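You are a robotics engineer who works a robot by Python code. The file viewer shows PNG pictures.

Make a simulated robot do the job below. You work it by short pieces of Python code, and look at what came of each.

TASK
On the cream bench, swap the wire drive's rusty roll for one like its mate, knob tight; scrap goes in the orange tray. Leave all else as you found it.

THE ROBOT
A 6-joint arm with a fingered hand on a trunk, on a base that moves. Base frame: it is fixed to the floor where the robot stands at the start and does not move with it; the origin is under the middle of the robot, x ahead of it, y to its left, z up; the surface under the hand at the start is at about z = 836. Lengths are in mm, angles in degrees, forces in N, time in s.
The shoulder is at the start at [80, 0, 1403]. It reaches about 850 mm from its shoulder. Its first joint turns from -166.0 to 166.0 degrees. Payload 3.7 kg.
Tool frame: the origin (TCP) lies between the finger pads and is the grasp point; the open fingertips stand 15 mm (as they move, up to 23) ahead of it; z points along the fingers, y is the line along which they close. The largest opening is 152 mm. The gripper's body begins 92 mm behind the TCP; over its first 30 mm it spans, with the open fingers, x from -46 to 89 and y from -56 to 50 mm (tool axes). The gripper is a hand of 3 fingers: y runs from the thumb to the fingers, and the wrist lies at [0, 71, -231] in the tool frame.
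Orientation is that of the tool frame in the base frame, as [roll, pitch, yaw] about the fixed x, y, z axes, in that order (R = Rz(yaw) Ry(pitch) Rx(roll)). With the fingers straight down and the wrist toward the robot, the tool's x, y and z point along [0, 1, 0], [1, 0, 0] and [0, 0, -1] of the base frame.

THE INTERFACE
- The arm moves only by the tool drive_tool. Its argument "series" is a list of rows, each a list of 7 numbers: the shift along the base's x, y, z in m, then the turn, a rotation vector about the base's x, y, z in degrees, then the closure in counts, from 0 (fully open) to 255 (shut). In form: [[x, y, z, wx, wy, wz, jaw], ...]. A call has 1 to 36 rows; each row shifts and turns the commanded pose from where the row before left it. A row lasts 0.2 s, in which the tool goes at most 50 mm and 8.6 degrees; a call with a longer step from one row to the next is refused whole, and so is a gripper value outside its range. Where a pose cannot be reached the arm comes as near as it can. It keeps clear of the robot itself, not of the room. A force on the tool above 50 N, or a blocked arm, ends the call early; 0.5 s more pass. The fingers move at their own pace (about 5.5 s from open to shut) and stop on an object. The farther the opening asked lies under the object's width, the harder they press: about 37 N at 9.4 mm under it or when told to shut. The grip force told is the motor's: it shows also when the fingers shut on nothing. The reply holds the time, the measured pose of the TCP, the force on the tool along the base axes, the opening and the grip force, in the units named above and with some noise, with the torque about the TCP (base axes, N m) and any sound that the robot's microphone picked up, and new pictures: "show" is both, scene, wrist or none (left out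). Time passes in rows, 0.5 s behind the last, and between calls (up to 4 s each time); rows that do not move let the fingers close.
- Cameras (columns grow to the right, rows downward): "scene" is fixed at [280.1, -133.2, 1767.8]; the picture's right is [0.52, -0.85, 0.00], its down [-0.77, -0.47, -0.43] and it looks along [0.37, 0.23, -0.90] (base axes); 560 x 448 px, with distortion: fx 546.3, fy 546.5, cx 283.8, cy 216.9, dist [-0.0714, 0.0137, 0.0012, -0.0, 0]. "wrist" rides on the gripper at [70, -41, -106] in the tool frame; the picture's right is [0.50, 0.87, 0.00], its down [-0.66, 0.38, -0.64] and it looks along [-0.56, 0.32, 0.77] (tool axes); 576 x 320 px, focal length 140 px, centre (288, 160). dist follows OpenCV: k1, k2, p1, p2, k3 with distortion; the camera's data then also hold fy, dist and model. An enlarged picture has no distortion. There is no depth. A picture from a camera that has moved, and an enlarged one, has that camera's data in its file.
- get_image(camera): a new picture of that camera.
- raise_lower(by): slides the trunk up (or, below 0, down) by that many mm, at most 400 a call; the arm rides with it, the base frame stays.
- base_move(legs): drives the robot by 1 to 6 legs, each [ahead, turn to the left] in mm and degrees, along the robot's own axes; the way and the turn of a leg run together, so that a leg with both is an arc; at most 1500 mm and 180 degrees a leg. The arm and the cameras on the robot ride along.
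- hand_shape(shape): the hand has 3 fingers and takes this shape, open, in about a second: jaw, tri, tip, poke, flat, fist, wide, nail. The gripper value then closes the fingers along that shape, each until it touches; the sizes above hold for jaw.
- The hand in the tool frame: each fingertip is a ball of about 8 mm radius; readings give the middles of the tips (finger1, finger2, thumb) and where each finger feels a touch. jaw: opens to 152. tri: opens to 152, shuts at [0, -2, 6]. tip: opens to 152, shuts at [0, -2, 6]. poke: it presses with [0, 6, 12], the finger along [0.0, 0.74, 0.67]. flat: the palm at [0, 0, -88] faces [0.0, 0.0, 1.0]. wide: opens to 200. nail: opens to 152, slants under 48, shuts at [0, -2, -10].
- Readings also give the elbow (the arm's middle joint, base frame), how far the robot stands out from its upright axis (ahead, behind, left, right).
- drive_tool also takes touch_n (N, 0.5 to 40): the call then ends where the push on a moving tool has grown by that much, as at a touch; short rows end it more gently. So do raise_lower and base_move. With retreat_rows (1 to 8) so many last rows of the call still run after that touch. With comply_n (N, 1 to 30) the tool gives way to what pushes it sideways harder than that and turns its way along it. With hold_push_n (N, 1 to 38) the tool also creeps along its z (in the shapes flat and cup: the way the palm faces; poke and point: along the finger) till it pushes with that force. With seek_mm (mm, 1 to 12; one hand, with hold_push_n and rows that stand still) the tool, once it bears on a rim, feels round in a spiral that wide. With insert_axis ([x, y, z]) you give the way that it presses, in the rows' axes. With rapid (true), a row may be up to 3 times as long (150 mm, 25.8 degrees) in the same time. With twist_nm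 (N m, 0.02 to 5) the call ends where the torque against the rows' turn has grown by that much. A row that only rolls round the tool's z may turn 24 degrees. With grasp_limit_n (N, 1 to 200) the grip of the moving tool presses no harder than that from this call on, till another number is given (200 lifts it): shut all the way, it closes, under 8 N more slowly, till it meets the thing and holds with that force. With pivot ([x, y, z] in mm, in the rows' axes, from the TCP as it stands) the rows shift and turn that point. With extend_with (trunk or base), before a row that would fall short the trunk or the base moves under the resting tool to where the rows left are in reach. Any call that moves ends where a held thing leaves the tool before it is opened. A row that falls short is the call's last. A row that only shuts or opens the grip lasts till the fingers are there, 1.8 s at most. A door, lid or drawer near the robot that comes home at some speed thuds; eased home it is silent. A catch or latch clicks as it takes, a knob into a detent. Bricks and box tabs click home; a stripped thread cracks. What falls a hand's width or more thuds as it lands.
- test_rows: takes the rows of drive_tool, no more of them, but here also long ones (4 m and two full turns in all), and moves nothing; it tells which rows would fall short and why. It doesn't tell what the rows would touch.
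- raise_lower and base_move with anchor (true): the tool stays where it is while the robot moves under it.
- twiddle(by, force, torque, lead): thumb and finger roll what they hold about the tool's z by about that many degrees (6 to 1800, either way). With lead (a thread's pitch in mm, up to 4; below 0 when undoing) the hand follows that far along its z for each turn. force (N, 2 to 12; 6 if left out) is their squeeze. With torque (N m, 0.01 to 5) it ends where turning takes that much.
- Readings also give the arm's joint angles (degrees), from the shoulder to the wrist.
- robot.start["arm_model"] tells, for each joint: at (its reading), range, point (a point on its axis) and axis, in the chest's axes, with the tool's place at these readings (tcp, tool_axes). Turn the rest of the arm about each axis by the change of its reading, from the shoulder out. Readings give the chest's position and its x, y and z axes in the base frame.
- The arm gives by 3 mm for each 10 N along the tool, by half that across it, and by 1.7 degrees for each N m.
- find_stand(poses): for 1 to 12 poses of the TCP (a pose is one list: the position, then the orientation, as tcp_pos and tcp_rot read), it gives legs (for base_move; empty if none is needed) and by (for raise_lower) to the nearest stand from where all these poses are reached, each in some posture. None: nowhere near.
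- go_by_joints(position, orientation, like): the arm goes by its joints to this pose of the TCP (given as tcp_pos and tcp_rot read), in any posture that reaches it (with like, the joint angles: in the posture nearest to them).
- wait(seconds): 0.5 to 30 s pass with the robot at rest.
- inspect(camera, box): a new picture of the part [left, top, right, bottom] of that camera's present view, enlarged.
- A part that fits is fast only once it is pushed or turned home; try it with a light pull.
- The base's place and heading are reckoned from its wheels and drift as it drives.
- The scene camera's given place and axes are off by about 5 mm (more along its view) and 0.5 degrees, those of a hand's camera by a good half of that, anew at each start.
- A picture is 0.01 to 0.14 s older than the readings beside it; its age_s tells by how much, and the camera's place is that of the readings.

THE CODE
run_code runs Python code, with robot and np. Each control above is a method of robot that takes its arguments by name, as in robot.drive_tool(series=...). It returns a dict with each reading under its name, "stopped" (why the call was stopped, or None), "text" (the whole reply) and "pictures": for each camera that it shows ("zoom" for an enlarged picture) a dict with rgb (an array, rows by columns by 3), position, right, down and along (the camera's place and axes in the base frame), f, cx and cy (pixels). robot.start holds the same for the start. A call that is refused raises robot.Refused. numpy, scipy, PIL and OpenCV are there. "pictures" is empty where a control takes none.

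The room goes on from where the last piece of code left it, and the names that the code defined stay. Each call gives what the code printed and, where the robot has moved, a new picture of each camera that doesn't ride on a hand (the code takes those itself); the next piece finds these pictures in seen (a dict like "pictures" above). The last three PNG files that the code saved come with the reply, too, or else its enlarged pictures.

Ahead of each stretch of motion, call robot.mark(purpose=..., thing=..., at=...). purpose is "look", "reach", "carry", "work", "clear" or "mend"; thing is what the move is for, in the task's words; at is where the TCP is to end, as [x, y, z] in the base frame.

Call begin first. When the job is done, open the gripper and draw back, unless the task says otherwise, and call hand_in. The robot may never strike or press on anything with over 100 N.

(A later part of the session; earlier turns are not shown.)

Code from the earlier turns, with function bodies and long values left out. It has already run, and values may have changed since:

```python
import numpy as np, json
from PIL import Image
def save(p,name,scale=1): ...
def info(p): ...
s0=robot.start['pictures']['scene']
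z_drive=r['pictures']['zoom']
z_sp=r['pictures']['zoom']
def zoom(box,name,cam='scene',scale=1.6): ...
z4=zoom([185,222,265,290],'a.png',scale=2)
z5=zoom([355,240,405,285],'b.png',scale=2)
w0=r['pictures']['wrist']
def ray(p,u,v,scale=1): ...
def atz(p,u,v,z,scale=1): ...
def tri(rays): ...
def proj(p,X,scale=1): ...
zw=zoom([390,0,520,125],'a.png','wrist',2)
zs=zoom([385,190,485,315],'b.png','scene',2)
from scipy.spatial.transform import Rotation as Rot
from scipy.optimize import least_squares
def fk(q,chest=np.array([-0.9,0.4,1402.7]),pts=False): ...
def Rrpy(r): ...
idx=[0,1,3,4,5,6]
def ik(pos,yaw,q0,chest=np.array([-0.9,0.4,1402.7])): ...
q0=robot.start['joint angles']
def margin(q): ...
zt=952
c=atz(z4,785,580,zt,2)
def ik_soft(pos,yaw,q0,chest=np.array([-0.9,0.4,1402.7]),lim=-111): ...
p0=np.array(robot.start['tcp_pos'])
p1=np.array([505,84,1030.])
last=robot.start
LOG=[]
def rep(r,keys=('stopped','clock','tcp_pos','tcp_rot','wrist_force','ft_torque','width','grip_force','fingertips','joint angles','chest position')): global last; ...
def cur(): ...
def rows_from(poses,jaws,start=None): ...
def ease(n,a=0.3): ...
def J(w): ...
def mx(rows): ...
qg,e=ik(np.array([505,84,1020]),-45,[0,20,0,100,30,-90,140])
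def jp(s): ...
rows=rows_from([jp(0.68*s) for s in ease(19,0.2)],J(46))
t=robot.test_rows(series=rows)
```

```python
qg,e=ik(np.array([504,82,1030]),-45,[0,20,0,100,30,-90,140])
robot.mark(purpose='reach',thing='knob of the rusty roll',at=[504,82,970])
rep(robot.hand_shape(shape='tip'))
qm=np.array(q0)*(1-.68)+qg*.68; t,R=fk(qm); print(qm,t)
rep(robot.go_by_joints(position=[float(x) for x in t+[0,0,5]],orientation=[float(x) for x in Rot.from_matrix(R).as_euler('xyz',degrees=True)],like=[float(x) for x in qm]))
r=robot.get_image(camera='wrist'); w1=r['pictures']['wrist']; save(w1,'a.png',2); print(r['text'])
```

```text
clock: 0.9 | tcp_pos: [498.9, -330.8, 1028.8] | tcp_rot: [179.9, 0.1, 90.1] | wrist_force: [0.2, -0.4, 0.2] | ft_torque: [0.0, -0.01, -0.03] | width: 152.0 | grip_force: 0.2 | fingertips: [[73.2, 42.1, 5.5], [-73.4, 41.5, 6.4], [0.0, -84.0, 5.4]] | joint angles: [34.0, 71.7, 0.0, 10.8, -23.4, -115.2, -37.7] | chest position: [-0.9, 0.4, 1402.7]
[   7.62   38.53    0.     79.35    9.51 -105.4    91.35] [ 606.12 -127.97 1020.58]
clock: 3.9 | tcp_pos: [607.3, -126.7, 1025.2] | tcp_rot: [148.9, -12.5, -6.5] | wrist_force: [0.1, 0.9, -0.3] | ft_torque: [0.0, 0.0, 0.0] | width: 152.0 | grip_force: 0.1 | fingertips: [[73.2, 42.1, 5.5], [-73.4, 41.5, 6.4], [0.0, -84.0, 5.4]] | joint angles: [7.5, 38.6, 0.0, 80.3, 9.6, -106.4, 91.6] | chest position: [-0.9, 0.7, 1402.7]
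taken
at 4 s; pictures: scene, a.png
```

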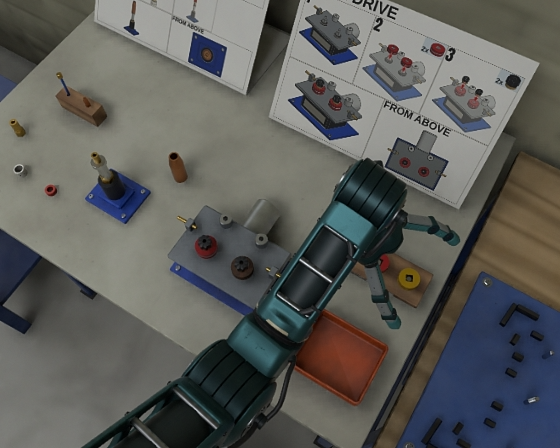

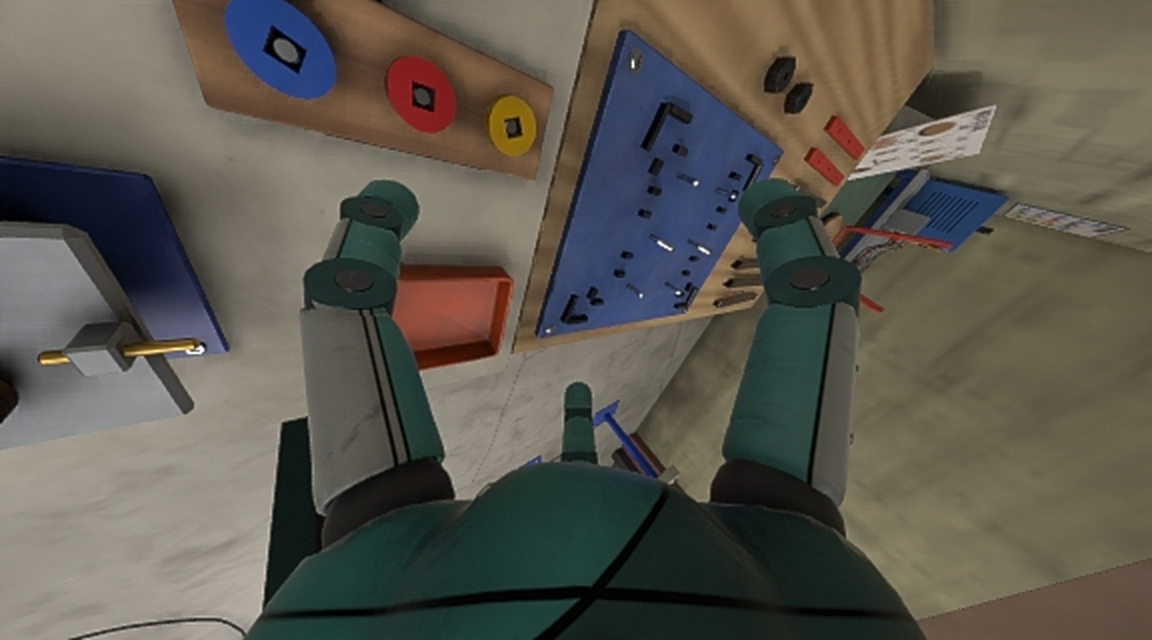

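```python
w1a=zoom([180,20,285,95],'a.png','wrist',2)
w1b=zoom([0,70,130,220],'b.png','wrist',2)
w1c=zoom([80,0,200,65],'c.png','wrist',2)
pose1=cur()
```

```text
at 4 s; pictures: a.png, b.png, c.png
```

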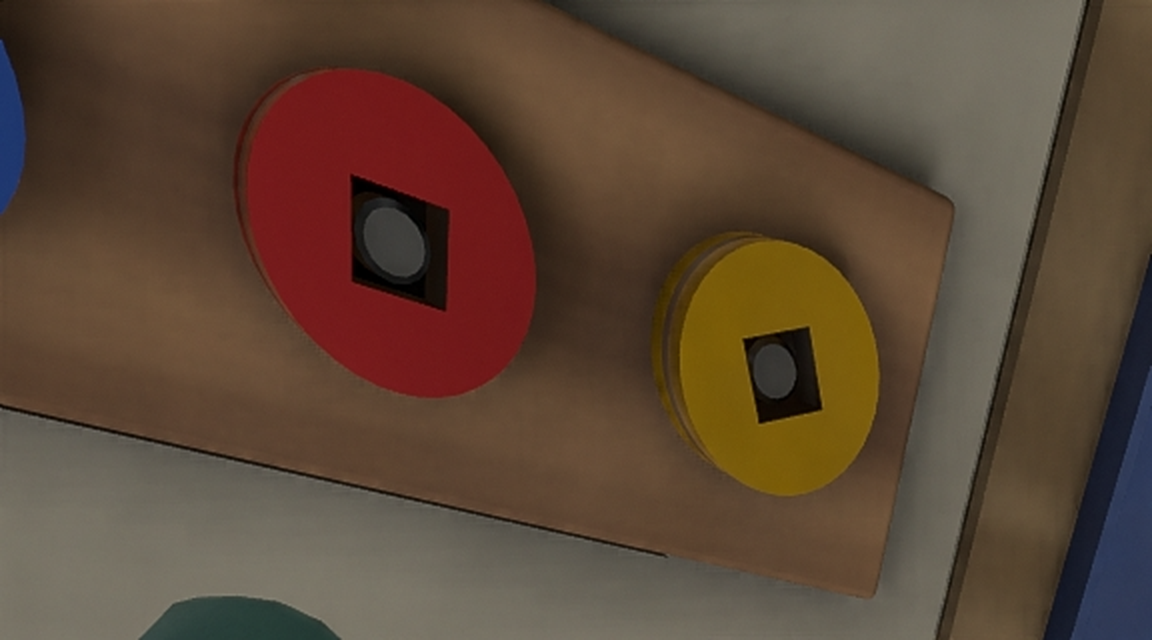

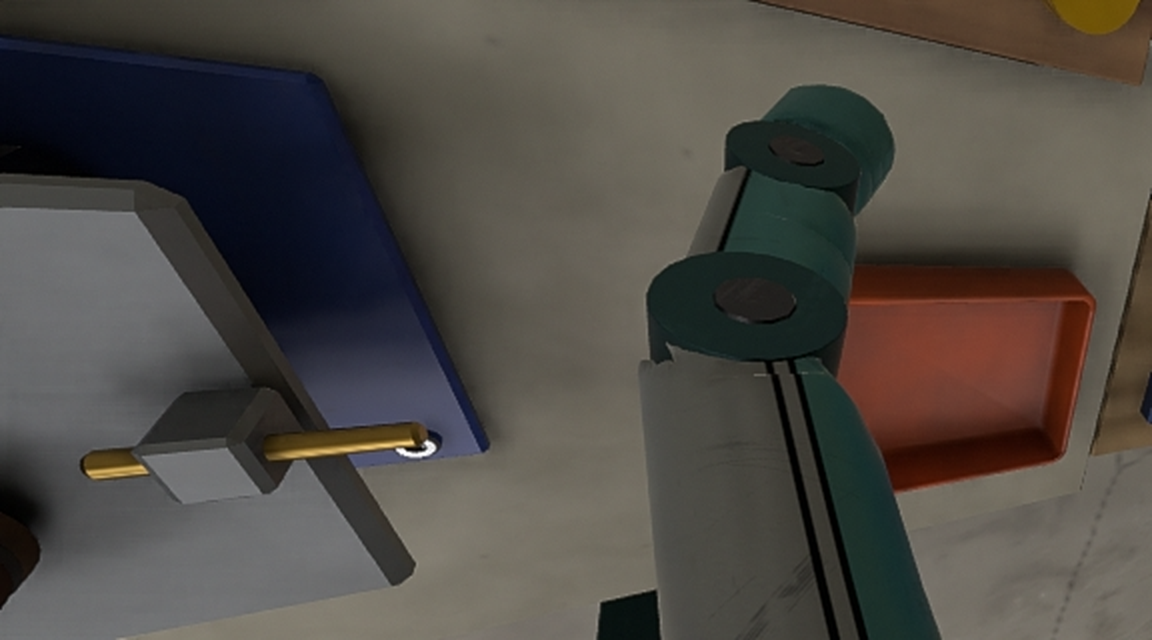

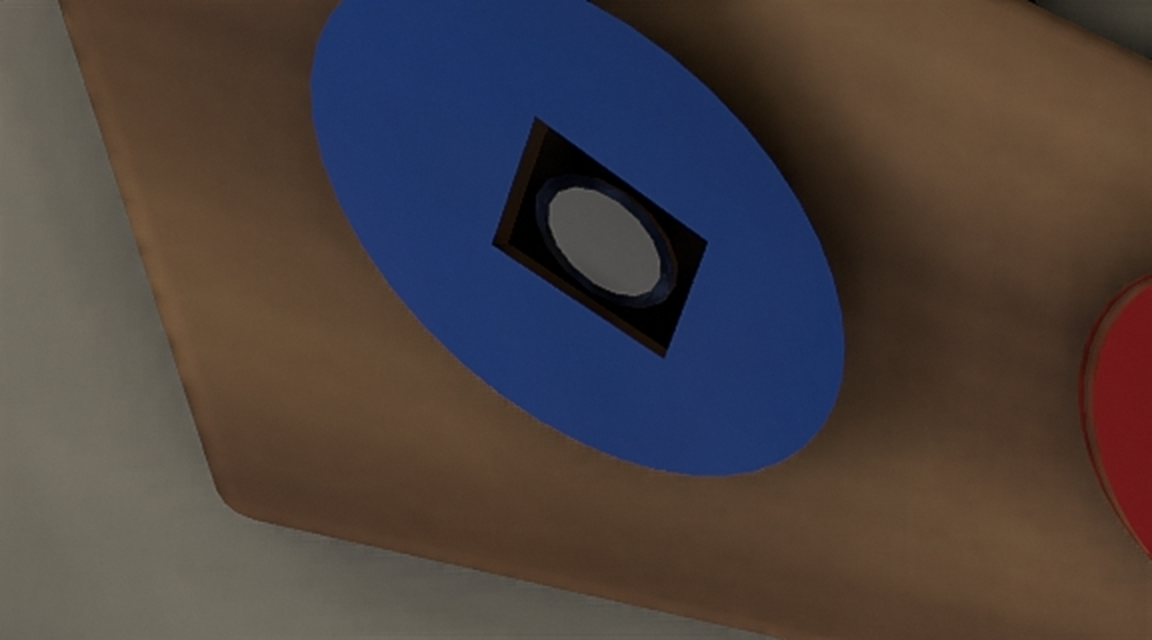

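```python
print('yellow w-w',tri([ray(zw,545,224,2),ray(w1a,784,375,2)]))
print('yellow s-w1',tri([ray(zs,374,624,2),ray(w1a,784,375,2)]))
print('red s-w1',tri([ray(z5,533,420,2),ray(w1a,401,245,2)]))
print('guide end',tri([ray(z_drive,445,285),ray(w1b,422,434,2)]))
print('guide tip',tri([ray(z4,1103,608,2),ray(w1b,84,466,2)]))
print('screw',tri([ray(z_drive,344,394),ray(w1b,416,447,2)]))
for z in (890,895,900):
    P=np.array([atz(w1a,*k,z,2) for k in [(351,175),(449,210),(446,311),(352,281)]]);print(z,P.mean(0),[ (np.linalg.norm(P[i]-P[i-1]).round(2),np.degrees(np.arctan2(*(P[i]-P[i-1])[[1,0]])).round(1)) for i in range(4)], np.linalg.norm(P.mean(0)-atz(w1a,784,375,z,2)))
q1=np.array(last['joint angles'])
poses=[fk(q1*(1-s)+qg*s) for s in ease(16,0.25)]
rows=rows_from(poses,J(46));print(mx(rows));print(robot.test_rows(series=rows)['text'])
print(np.array([p for p,R in poses]))
```

```text
yellow w-w (array([ 661.24, -146.54,  876.06]), [3.94, 3.94])
yellow s-w1 (array([ 663.64, -156.22,  861.23]), [0.06, 0.06])
red s-w1 (array([663.34, -94.43, 858.92]), [1.45, 1.45])
guide end (array([529.16,  16.4 , 927.97]), [2.91, 2.91])
guide tip (array([529.03,  55.79, 928.75]), [3.89, 3.89])
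screw (array([469.2 ,  43.2 , 856.93]), [3.08, 3.08])
890 [663.46 -86.93 890.  ] [(np.float64(11.47), np.float64(1.0)), (np.float64(11.65), np.float64(-88.8)), (np.float64(11.57), np.float64(-179.2)), (np.float64(11.6), np.float64(90.7))] 56.324329785506094
895 [663.6  -85.94 895.  ] [(np.float64(11.21), np.float64(1.0)), (np.float64(11.39), np.float64(-88.8)), (np.float64(11.31), np.float64(-179.2)), (np.float64(11.33), np.float64(90.7))] 55.04597459291632
900 [663.74 -84.95 900.  ] [(np.float64(10.95), np.float64(1.0)), (np.float64(11.13), np.float64(-88.8)), (np.float64(11.05), np.float64(-179.2)), (np.float64(11.07), np.float64(90.7))] 53.76761940032652
(np.float64(21.0), np.float64(4.1))
every row is in reach
fingertips at the last pose, as now bent (base frame): [[525.0, -1.0, 1024.0], [421.0, 103.0, 1024.0], [562.0, 140.0, 1024.0]]
[[ 604.3  -124.61 1025.05]
 [ 602.26 -118.78 1024.59]
 [ 598.71 -108.91 1023.83]
 [ 593.4   -94.8  1022.85]
 [ 586.86  -78.28 1021.85]
 [ 579.81  -61.37 1021.07]
 [ 572.25  -44.11 1020.57]
 [ 564.17  -26.54 1020.4 ]
 [ 555.57   -8.72 1020.64]
 [ 546.42    9.3  1021.35]
 [ 536.7    27.46 1022.58]
 [ 526.41   45.67 1024.4 ]
 [ 516.91   61.61 1026.52]
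 [ 509.84   72.96 1028.34]
 [ 505.47   79.74 1029.57]
 [ 504.     82.   1030.  ]]
at 4 s; pictures: scene
```

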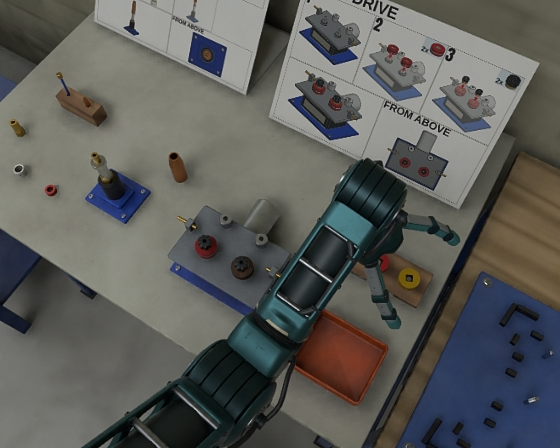

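```python
qg,e=ik(np.array([510,88,1015]),-45,[0,20,0,100,30,-90,140])
poses=[fk(q1*(1-s)+qg*s) for s in ease(16,0.25)]
r=rep(robot.drive_tool(series=rows_from(poses,J(46))))
r=robot.get_image(camera='wrist'); w2=r['pictures']['wrist']; save(w2,'a.png',2); pose2=cur()
```

```text
clock: 7.4 | tcp_pos: [508.6, 87.8, 1015.8] | tcp_rot: [-179.9, -0.2, -44.8] | wrist_force: [-0.3, -0.2, 0.6] | ft_torque: [-0.01, 0.01, 0.0] | width: 45.6 | grip_force: 0.0 | fingertips: [[27.2, 15.0, 6.6], [-27.2, 15.4, 5.8], [0.3, -30.7, 6.7]] | joint angles: [-5.6, 22.0, 0.0, 109.4, 24.3, -97.6, 151.0] | joints allow a turn about the tool's z of: [20.0, -40.0] | chest position: [-1.0, 0.6, 1402.7]
at 7 s; pictures: scene, a.png
```

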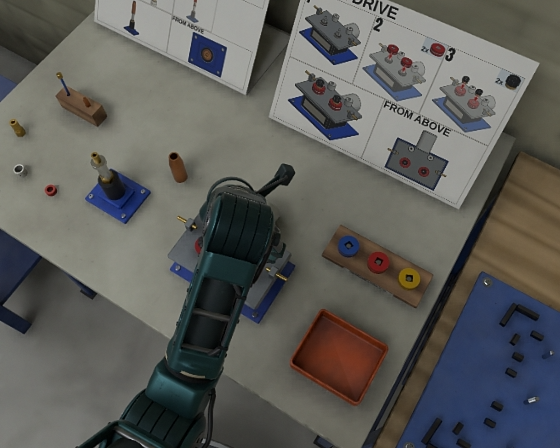

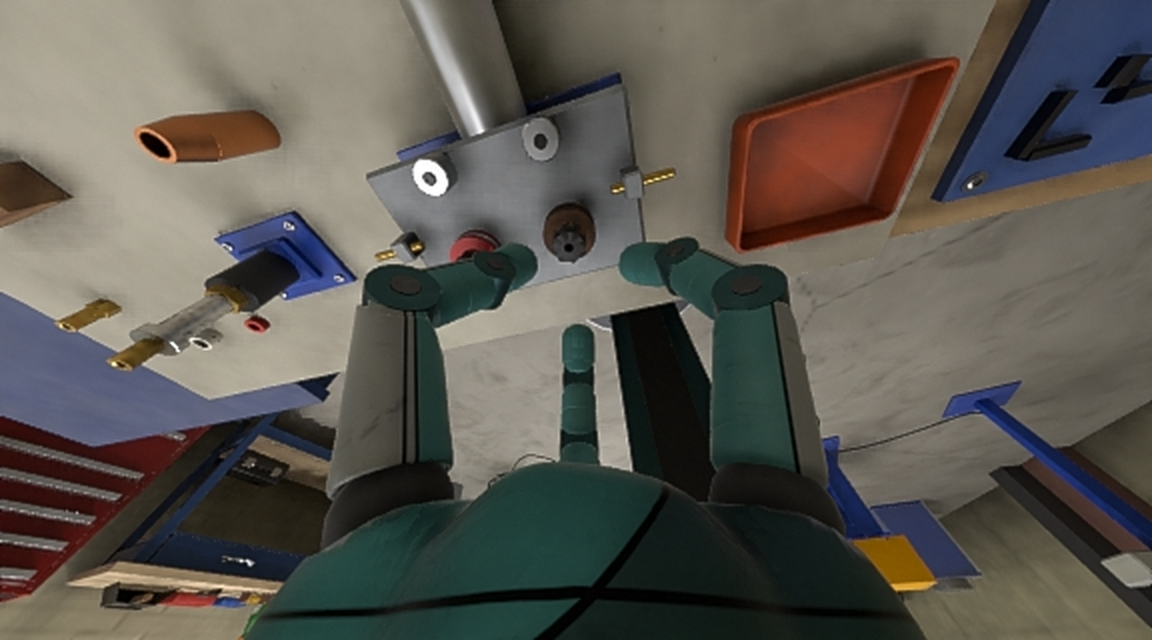

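```python
w2a=zoom([240,55,345,140],'a.png','wrist',2)
w2b=zoom([225,105,350,195],'b.png','wrist',2)
w2c=zoom([20,50,220,190],'c.png','wrist',2)
tips2=np.array(last['fingertips'])
for t in tips2: print(proj(w2b,pose2[0]+pose2[1]@t,2))
for w,(p,R) in ((w0,(np.array(robot.start['tcp_pos']),Rrpy(robot.start['tcp_rot']))),(w1,pose1),(w2,pose2),(w2a,pose2),(w2b,pose2)):
    print(R.T@(w['position']-p),(R.T@w['right']*100),(R.T@w['along']*100),w['f'],w['position'])
```

```text
[789.08 195.26]
[581.42 462.84]
[379.46 197.99]
[  73.49  -40.59 -106.2 ] [49.99 86.62 -0.11] [-55.75  32.27  76.48] 140.2 [ 458.  -257.2 1134.8]
[  69.75  -39.8  -107.74] [50.18 86.49  0.07] [-55.58  32.18  76.65] 140.2 [ 669.7  -43.5 1110.3]
[  68.9   -39.9  -108.39] [49.89 86.67  0.19] [-55.86  31.99  76.53] 140.2 [ 585.2   67.7 1124.5]
[  68.9   -39.9  -108.39] [49.89 86.67  0.19] [-55.86  31.99  76.53] 527.9 [ 585.2   67.7 1124.5]
[  68.9   -39.9  -108.39] [49.89 86.67  0.19] [-55.86  31.99  76.53] 498.6 [ 585.2   67.7 1124.5]
at 7 s; pictures: a.png, b.png, c.png
```

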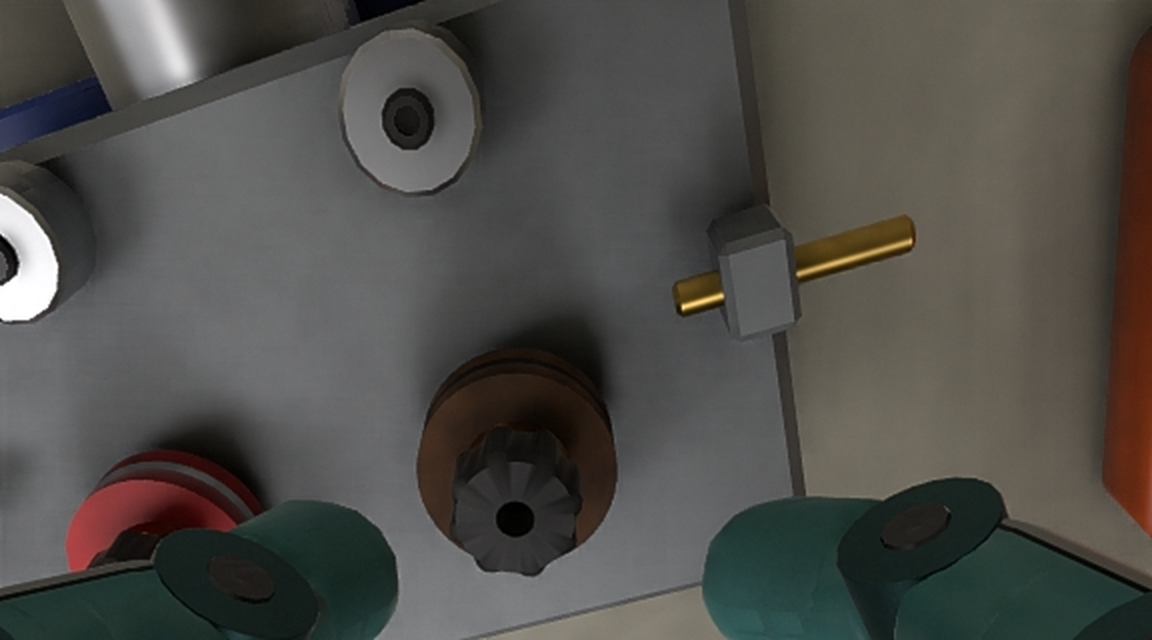

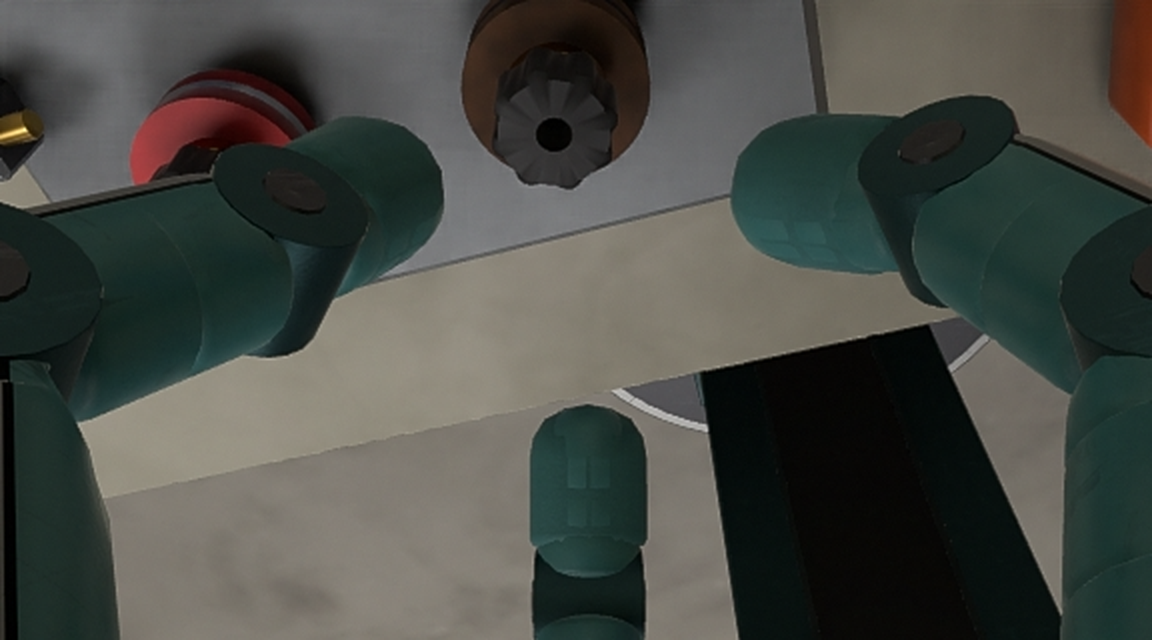

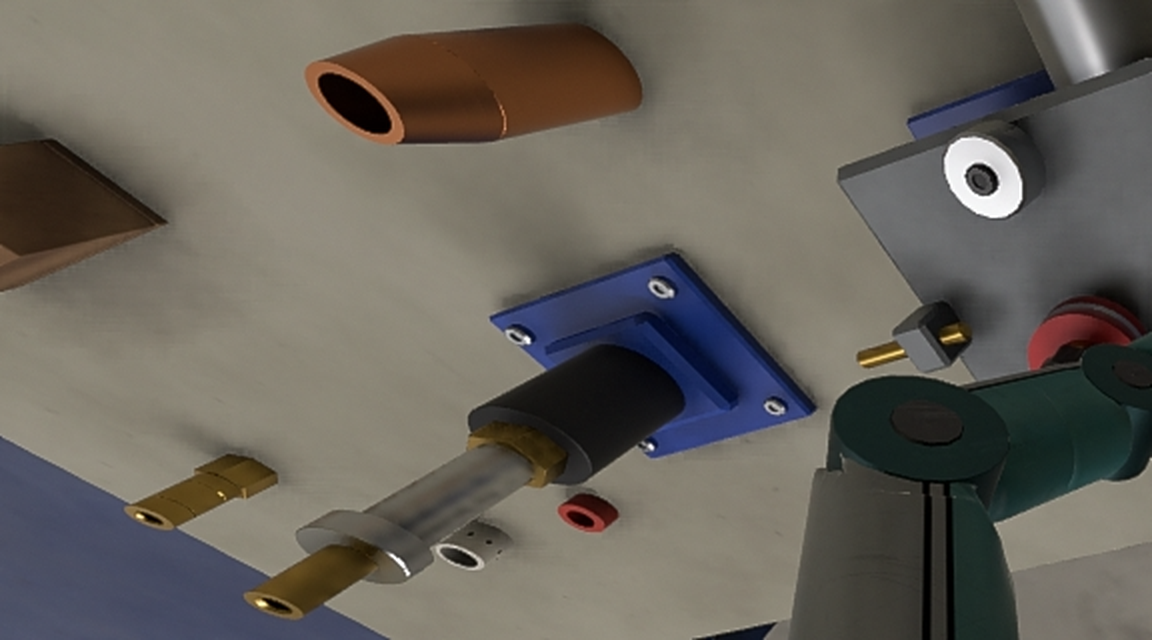

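```python
print(r.keys())
for i in range(4):
    r=robot.wait(seconds=0.5); last=r; p,R=cur(); w=robot.get_image(camera='wrist')['pictures']['wrist']
    print(r['clock'],p,r['tcp_rot'],r['joint angles'],fk(r['joint angles'],np.array(r['chest position']))[0],w['position'],R.T@(w['position']-p),r['width'],r['fingertips'],r['robot x, y, heading'],r['chest position'])
print(info(robot.get_image(camera='scene')['pictures']['scene']))
w2d=zoom([240,55,345,140],'a.png','wrist',2)
```

```text
dict_keys(['stopped', 'text', 'taken', 'pictures'])
7.9 [ 508.7   87.6 1015.4] [180.0, -0.2, -44.8] [-5.6, 22.0, 0.0, 109.3, 24.3, -97.5, 151.0] [ 507.96   87.57 1015.35] [ 585.4   67.6 1124.1] [  68.9   -39.85 -108.46] 45.6 [[27.2, 15.0, 6.6], [-27.2, 15.4, 5.8], [0.3, -30.7, 6.7]] [-1.5, -0.1, 0.1] [-0.9, 0.6, 1402.7]
8.4 [ 508.8   87.5 1015.4] [180.0, -0.2, -44.8] [-5.6, 22.0, 0.0, 109.3, 24.3, -97.6, 151.0] [ 507.58   87.46 1015.24] [ 585.4   67.5 1124.2] [  68.83  -39.78 -108.56] 45.6 [[27.2, 15.0, 6.6], [-27.2, 15.4, 5.8], [0.3, -30.7, 6.7]] [-1.5, -0.1, 0.1] [-0.9, 0.6, 1402.7]
8.9 [ 508.8   87.5 1015.4] [-179.9, -0.2, -44.8] [-5.6, 22.0, 0.0, 109.3, 24.3, -97.6, 151.0] [ 507.58   87.46 1015.24] [ 585.4   67.5 1124.2] [  68.83  -39.97 -108.49] 45.6 [[27.2, 15.0, 6.6], [-27.2, 15.4, 5.8], [0.3, -30.7, 6.7]] [-1.5, -0.1, 0.1] [-0.9, 0.6, 1402.7]
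9.4 [ 508.8   87.5 1015.4] [180.0, -0.2, -44.8] [-5.6, 22.0, 0.0, 109.3, 24.3, -97.5, 151.0] [ 507.86   87.57 1015.35] [ 585.4   67.5 1124.2] [  68.83  -39.78 -108.56] 45.6 [[27.2, 15.0, 6.6], [-27.2, 15.4, 5.8], [0.3, -30.7, 6.7]] [-1.5, -0.1, 0.1] [-1.0, 0.6, 1402.7]
{'position': array([ 280.1, -133.2, 1767.8]), 'right': array([ 0.52, -0.85,  0.  ]), 'down': array([-0.77, -0.47, -0.43]), 'along': array([ 0.37,  0.23, -0.9 ]), 'f': 546.3, 'cx': 283.8, 'cy': 216.9, 'fy': 546.5, 'dist': array([-0.07,  0.01,  0.  , -0.  ,  0.  ]), 'model': 'radial', 'age_s': 0.043}
at 9 s; pictures: scene, a.png
```

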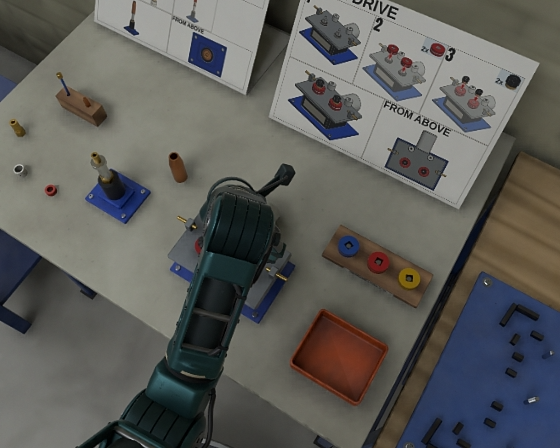

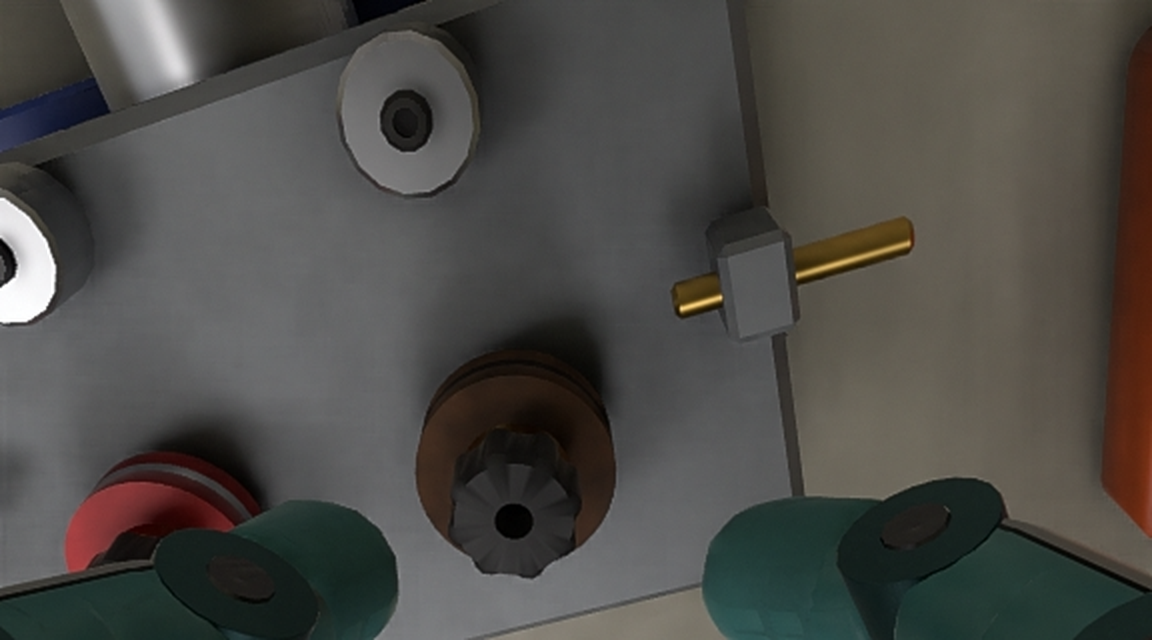

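```python
sa=zoom([0,105,200,230],'a.png','scene',2)
sb=zoom([280,300,400,410],'b.png','scene',2)
w2e=zoom([350,15,520,135],'c.png','wrist',2); pose2b=cur()
```

```text
at 9 s; pictures: a.png, b.png, c.png
```

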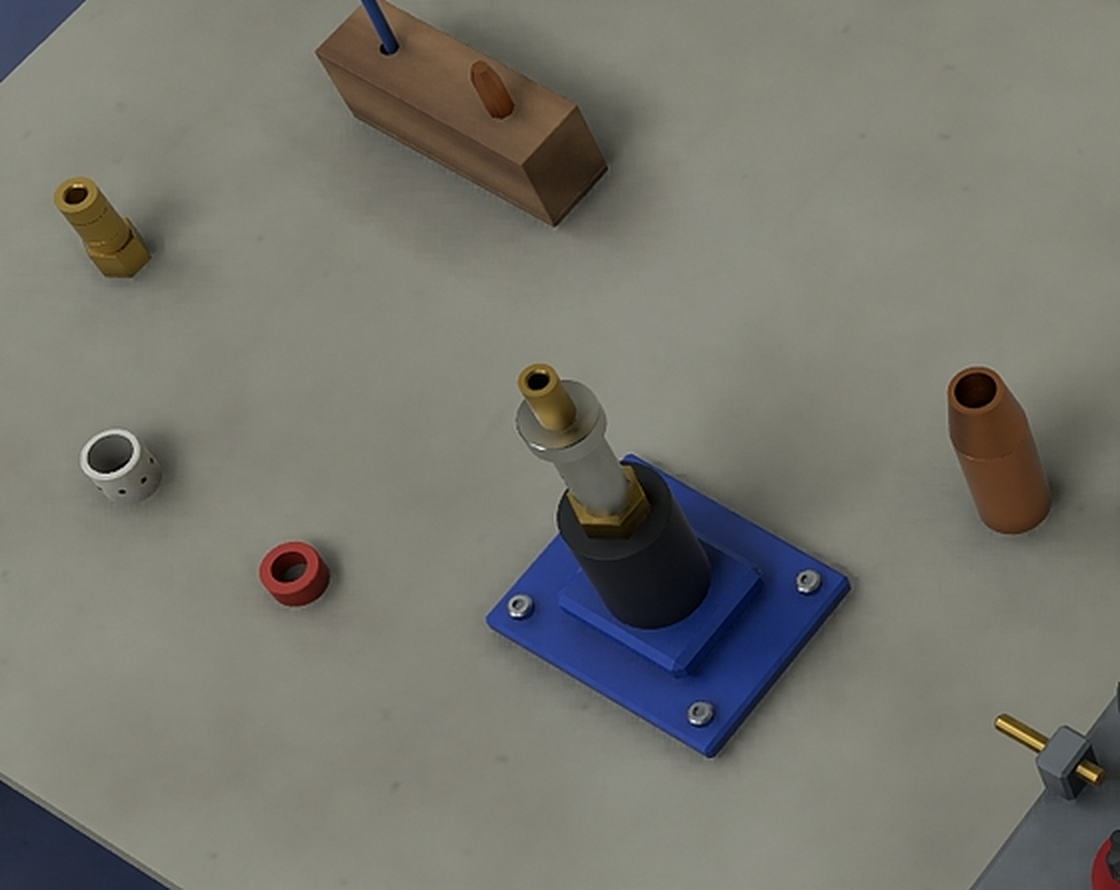

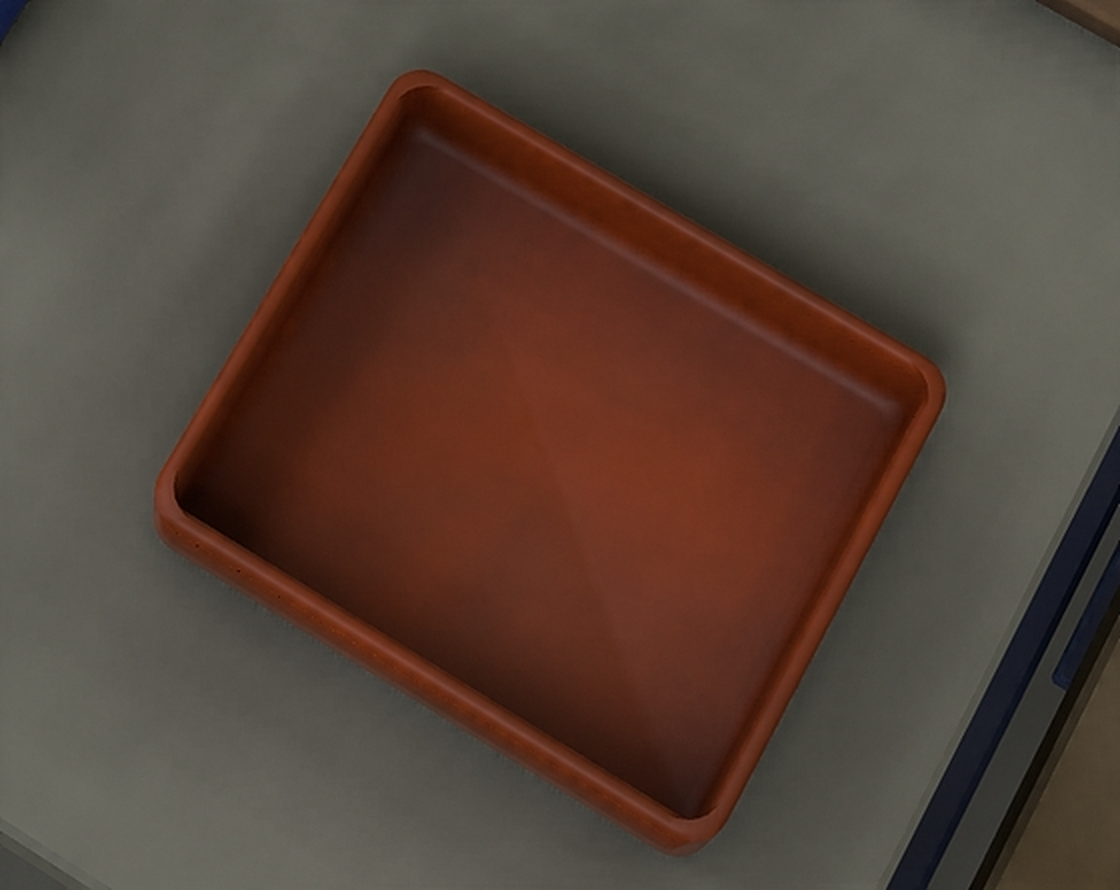

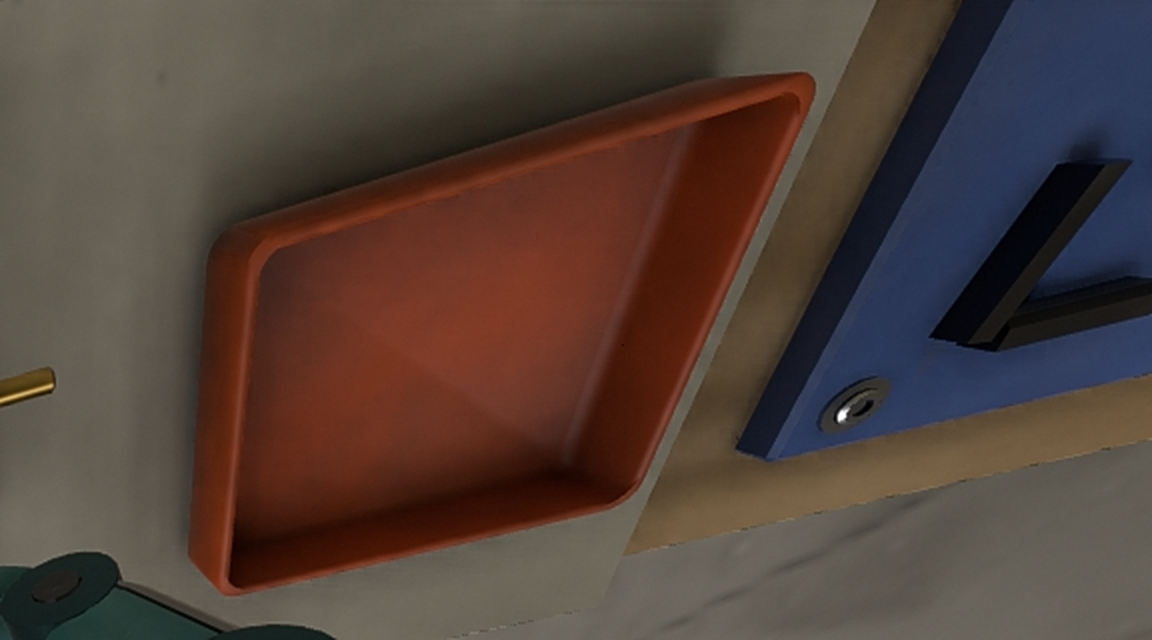

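```python
OBS=[] # (point, view, pic, u, v, scale)
def ob(view,pic,sc,**k):
    for n,(u,v) in k.items(): OBS.append((n,view,pic,u,v,sc))
ob('S',z4,2,knob=(774,527),id1=(1033,212),gt1=(1103,608),rtop=(785,580))
ob('S',z_drive,1,id2=(250,89),ge1=(445,285),scr=(344,393))
ob('S',sa,2,noz=(976,388),torch=(538,380),brass=(76,195),white=(110,454),red=(290,568),t1=(808,579),t2=(700,711),t3=(519,604),ge2=(1000,721))
ob('S',zs,2,yel=(374,624),card=(728,136),cardin=(709,101),bs=(938,652))
ob('S',z5,2,spare=(533,420))
ob('S',z_sp,1,blue=(162,141))
ob('W0',zw,2,yel=(545,224),card=(668,573),cardin=(717,564))
ob('W0',w0,2,bs2=(521,73))
ob('W1',w1a,2,yel=(784,375),spare=(401,245))
ob('W1',w1c,2,blue=(604,243))
ob('W1',w1,2,bs=(634,62),bs2=(549,330))
ob('W1',w1b,2,ge1=(422,434),gt1=(84,466),scr=(416,447))
ob('W2',w2a,2,knob=(516,519),id1=(407,119),gt1=(676,299),ge1=(913,232),rtop=(517,472))
ob('W2',w2c,2,noz=(354,103),torch=(274,604),brass=(149,517),white=(460,557),red=(582,518),t1=(660,288),t2=(775,407),t3=(647,446),id2=(981,179),ge2=(859,359))
ob('W2',w2e,2,bs2=(861,407))
def BA(sig,verbose=True):
    views=sorted({o[1] for o in OBS});names=sorted({o[0] for o in OBS if len({p[1] for p in OBS if p[0]==o[0]})>1})
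    O=[(names.index(n),views.index(v),*ray(p,u,vv,sc),2.0/(p['f']*sc)) for n,v,p,u,vv,sc in OBS if n in names]
    X0=np.array([tri([(o[2],o[3]) for o in O if o[0]==i])[0] for i in range(len(names))])
    nv=len(views)
    def f(x):
        C=x[:6*nv].reshape(nv,6);X=x[6*nv:].reshape(-1,3);res=[]
        Rs=[Rot.from_rotvec(c[3:],degrees=True).as_matrix() for c in C]
        for i,v,o,d,s in O:
            e=X[i]-o-C[v,:3];res.append(np.cross(e/np.linalg.norm(e),Rs[v]@d)/s)
        for v,c in zip(views,C):
            a,b=sig.get(v,sig['*']);res+= [c[:3]/a,c[3:]/b]
        return np.concatenate(res)
    s=least_squares(f,np.r_[np.zeros(6*nv),X0.ravel()],loss='soft_l1')
    C=dict(zip(views,s.x[:6*nv].reshape(nv,6)));X=dict(zip(names,s.x[6*nv:].reshape(-1,3)))
    if verbose:
        print('cost',s.cost);[print(k,v) for k,v in C.items()];[print(k,v) for k,v in X.items()]
        print('big',[(names[o[0]],views[o[1]],round(np.linalg.norm(s.fun[3*i:3*i+3]),1)) for i,o in enumerate(O) if np.linalg.norm(s.fun[3*i:3*i+3])>1.5])
    return C,X
C,X=BA({'S':(6,.5),'*':(2,.3),'W2':(1,.3)})
def corr(p,c):
    p=dict(p);R=Rot.from_rotvec(c[3:],degrees=True).as_matrix();p['position']=p['position']+c[:3]
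    for k in('right','down','along'):p[k]=R@p[k]
    return p
```

```text
cost 5.495930723659485
S [ 2.35  2.21  1.6   0.27 -0.08  0.33]
W0 [ 1.96 -1.69  0.39 -0.13 -0.27 -0.21]
W1 [-1.52  1.72 -0.15  0.03  0.14 -0.04]
W2 [-0.11 -0.06 -0.1   0.12 -0.02 -0.12]
blue [660.2  -28.14 877.13]
brass [534.24 663.55 893.61]
bs [ 747.6  -272.97  835.94]
bs2 [ 421.08 -275.97  838.52]
card [ 842.39 -166.94  856.35]
cardin [ 845.11 -158.19  863.15]
ge1 [530.39  20.18 932.47]
ge2 [528.85 238.04 933.24]
gt1 [529.95  59.54 931.87]
id1 [567.48  93.81 940.53]
id2 [566.97 165.07 940.05]
knob [509.99  93.13 957.87]
noz [624.81 320.44 928.36]
red [466.56 515.   862.67]
rtop [510.22  93.33 938.84]
scr [471.05  47.03 862.27]
spare [661.05 -87.75 876.56]
t1 [557.58 357.25 864.95]
t2 [498.14 357.05 864.12]
t3 [496.87 435.77 865.16]
torch [ 526.98  396.32 1001.85]
white [465.61 594.19 871.43]
yel [ 661.82 -147.33  876.53]
big []
at 9 s; pictures: none, as the robot has not moved
```

```python
def line(pos,yaw,n,a=0.3,start=None):
    p,R=cur() if start is None else start;R2=Rrpy([180,0,yaw]) if np.isscalar(yaw) else yaw;rv=Rot.from_matrix(R2@R.T).as_rotvec()
    return [(p+(np.array(pos)-p)*s,Rot.from_rotvec(rv*s).as_matrix()@R) for s in (ease(n,a) if a else np.arange(1,n+1)/n)]
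robot.mark(purpose='reach',thing='knob of the rusty roll',at=[510,93,957])
r=rep(robot.drive_tool(series=rows_from(line([510,93.2,979],-35,6),J(42))))
w3a=zoom([235,80,345,170],'a.png','wrist',2); pose3=cur()
w3c=zoom([20,50,220,190],'b.png','wrist',2)
w3=robot.get_image(camera='wrist')['pictures']['wrist'];save(w3,'c.png',2)
```

```text
clock: 10.9 | tcp_pos: [509.7, 92.4, 979.7] | tcp_rot: [179.9, 0.2, -35.3] | wrist_force: [0.4, 0.4, 0.2] | ft_torque: [-0.02, 0.02, 0.0] | width: 42.0 | grip_force: 0.0 | fingertips: [[24.8, 15.4, 6.6], [-24.9, 14.8, 6.0], [-0.2, -29.1, 6.1]] | joint angles: [-5.1, 20.6, 0.0, 102.8, 29.5, -94.4, 140.5] | joints allow a turn about the tool's z of: [30.0, -40.0] | chest position: [-1.0, 0.6, 1402.7]
at 11 s; pictures: scene, a.png, b.png, c.png
```

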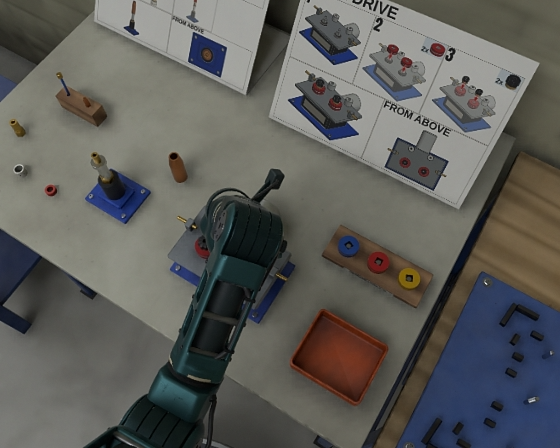

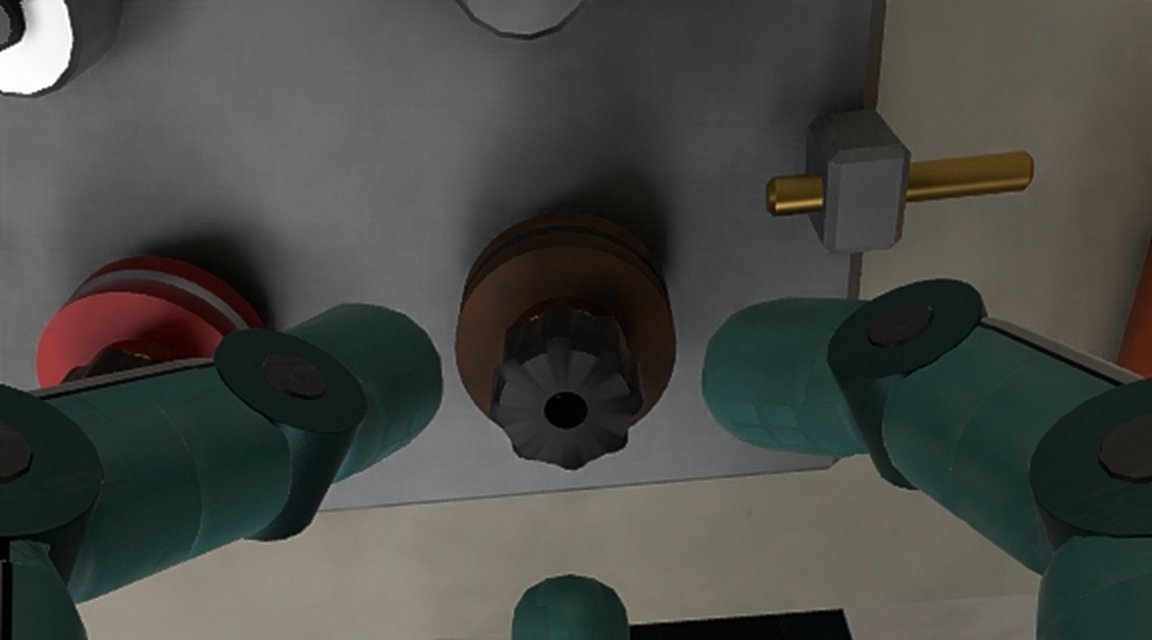

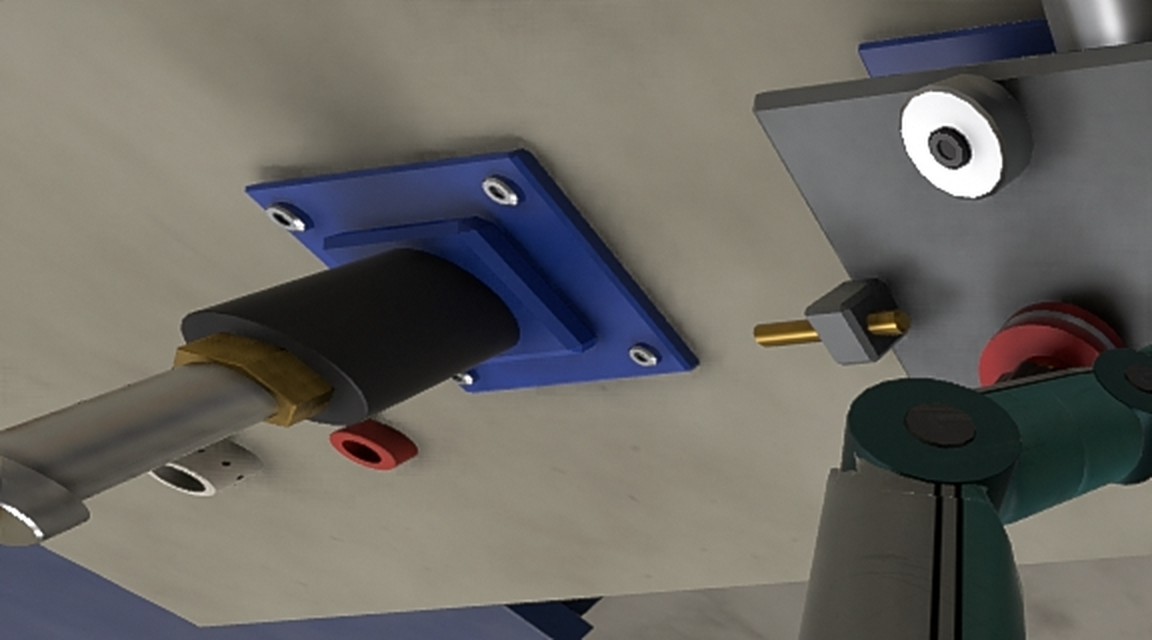

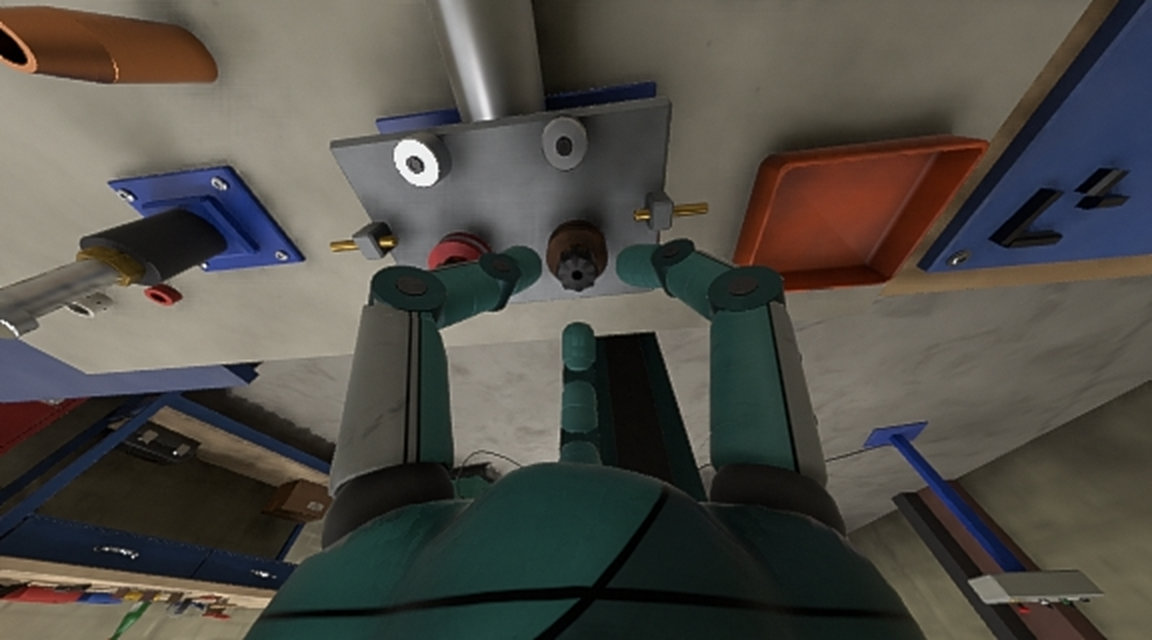

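```python
ob('W3',w3a,2,knob=(566,410),gt1=(770,197),ge1=(1031,170))
ob('W3',w3c,2,red=(360,450),t1=(497,190),t2=(642,355),id2=(948,148),ge2=(757,336))
ob('W3',w3,2,id1=(564,146),bs2=(960,259))
C,X=BA({'S':(6,.5),'*':(2,.3),'W2':(.3,.2),'W3':(.3,.2)})
from PIL import ImageDraw
def overlay(p,curves,name,sc=2):
    im=Image.fromarray(p['rgb']);im=im.resize((im.width*sc,im.height*sc),Image.LANCZOS).point(lambda v:255*(v/255)**.65);d=ImageDraw.Draw(im)
    for c in curves:
        for u,v in np.atleast_2d(proj(p,c,sc)): d.ellipse([u-.8,v-.8,u+.8,v+.8],fill=(0,255,255))
    im.save(name)
def circ(x,y,z,r,n=48): a=np.linspace(0,2*np.pi,n,endpoint=False);return np.c_[x+r*np.cos(a),y+r*np.sin(a),np.full(n,z)]
k=X['knob'];zr=X['rtop'][2]
cs=[circ(*k[:2],zr,18.2),circ(*k[:2],zr-14,18.2),circ(*k,3.3,16),circ(*k[:2],k[2]-2,12)]
overlay(corr(w3a,C['W3']),cs+[pose3[0]+np.array(last['fingertips'])@pose3[1].T],'a.png');overlay(corr(z4,C['S']),cs,'b.png')
print(pose3[1].T@(w3['position']-pose3[0]))
```

```text
cost 6.733663728629058
S [ 2.83  2.84  2.25  0.2  -0.07  0.4 ]
W0 [ 2.39 -1.65  0.37 -0.13 -0.3  -0.19]
W1 [-1.32  1.69  0.12  0.01  0.13 -0.01]
W2 [ 0.01  0.06  0.02  0.07 -0.03 -0.05]
W3 [-0.03 -0.06 -0.04  0.03  0.02 -0.04]
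blue [660.44 -28.21 877.36]
brass [533.61 663.37 893.21]
bs [ 748.15 -273.02  836.39]
bs2 [ 421.97 -275.89  839.33]
card [ 842.85 -166.83  856.66]
cardin [ 845.57 -158.07  863.45]
ge1 [530.71  20.   932.86]
ge2 [528.71 237.88 933.75]
gt1 [530.07  59.41 932.09]
id1 [567.64  93.83 940.41]
id2 [566.93 165.01 940.37]
knob [510.12  93.15 957.74]
noz [624.64 320.48 928.23]
red [466.19 515.08 861.96]
rtop [510.33  93.24 938.86]
scr [471.17  46.83 862.39]
spare [661.32 -87.81 876.93]
t1 [557.38 357.29 864.39]
t2 [497.88 356.99 863.54]
t3 [496.53 435.63 864.86]
torch [ 526.7   396.35 1001.66]
white [465.07 593.98 871.04]
yel [ 662.15 -147.38  876.95]
big []
[  68.07  -41.05 -109.41]
at 11 s; pictures: a.png, b.png
```

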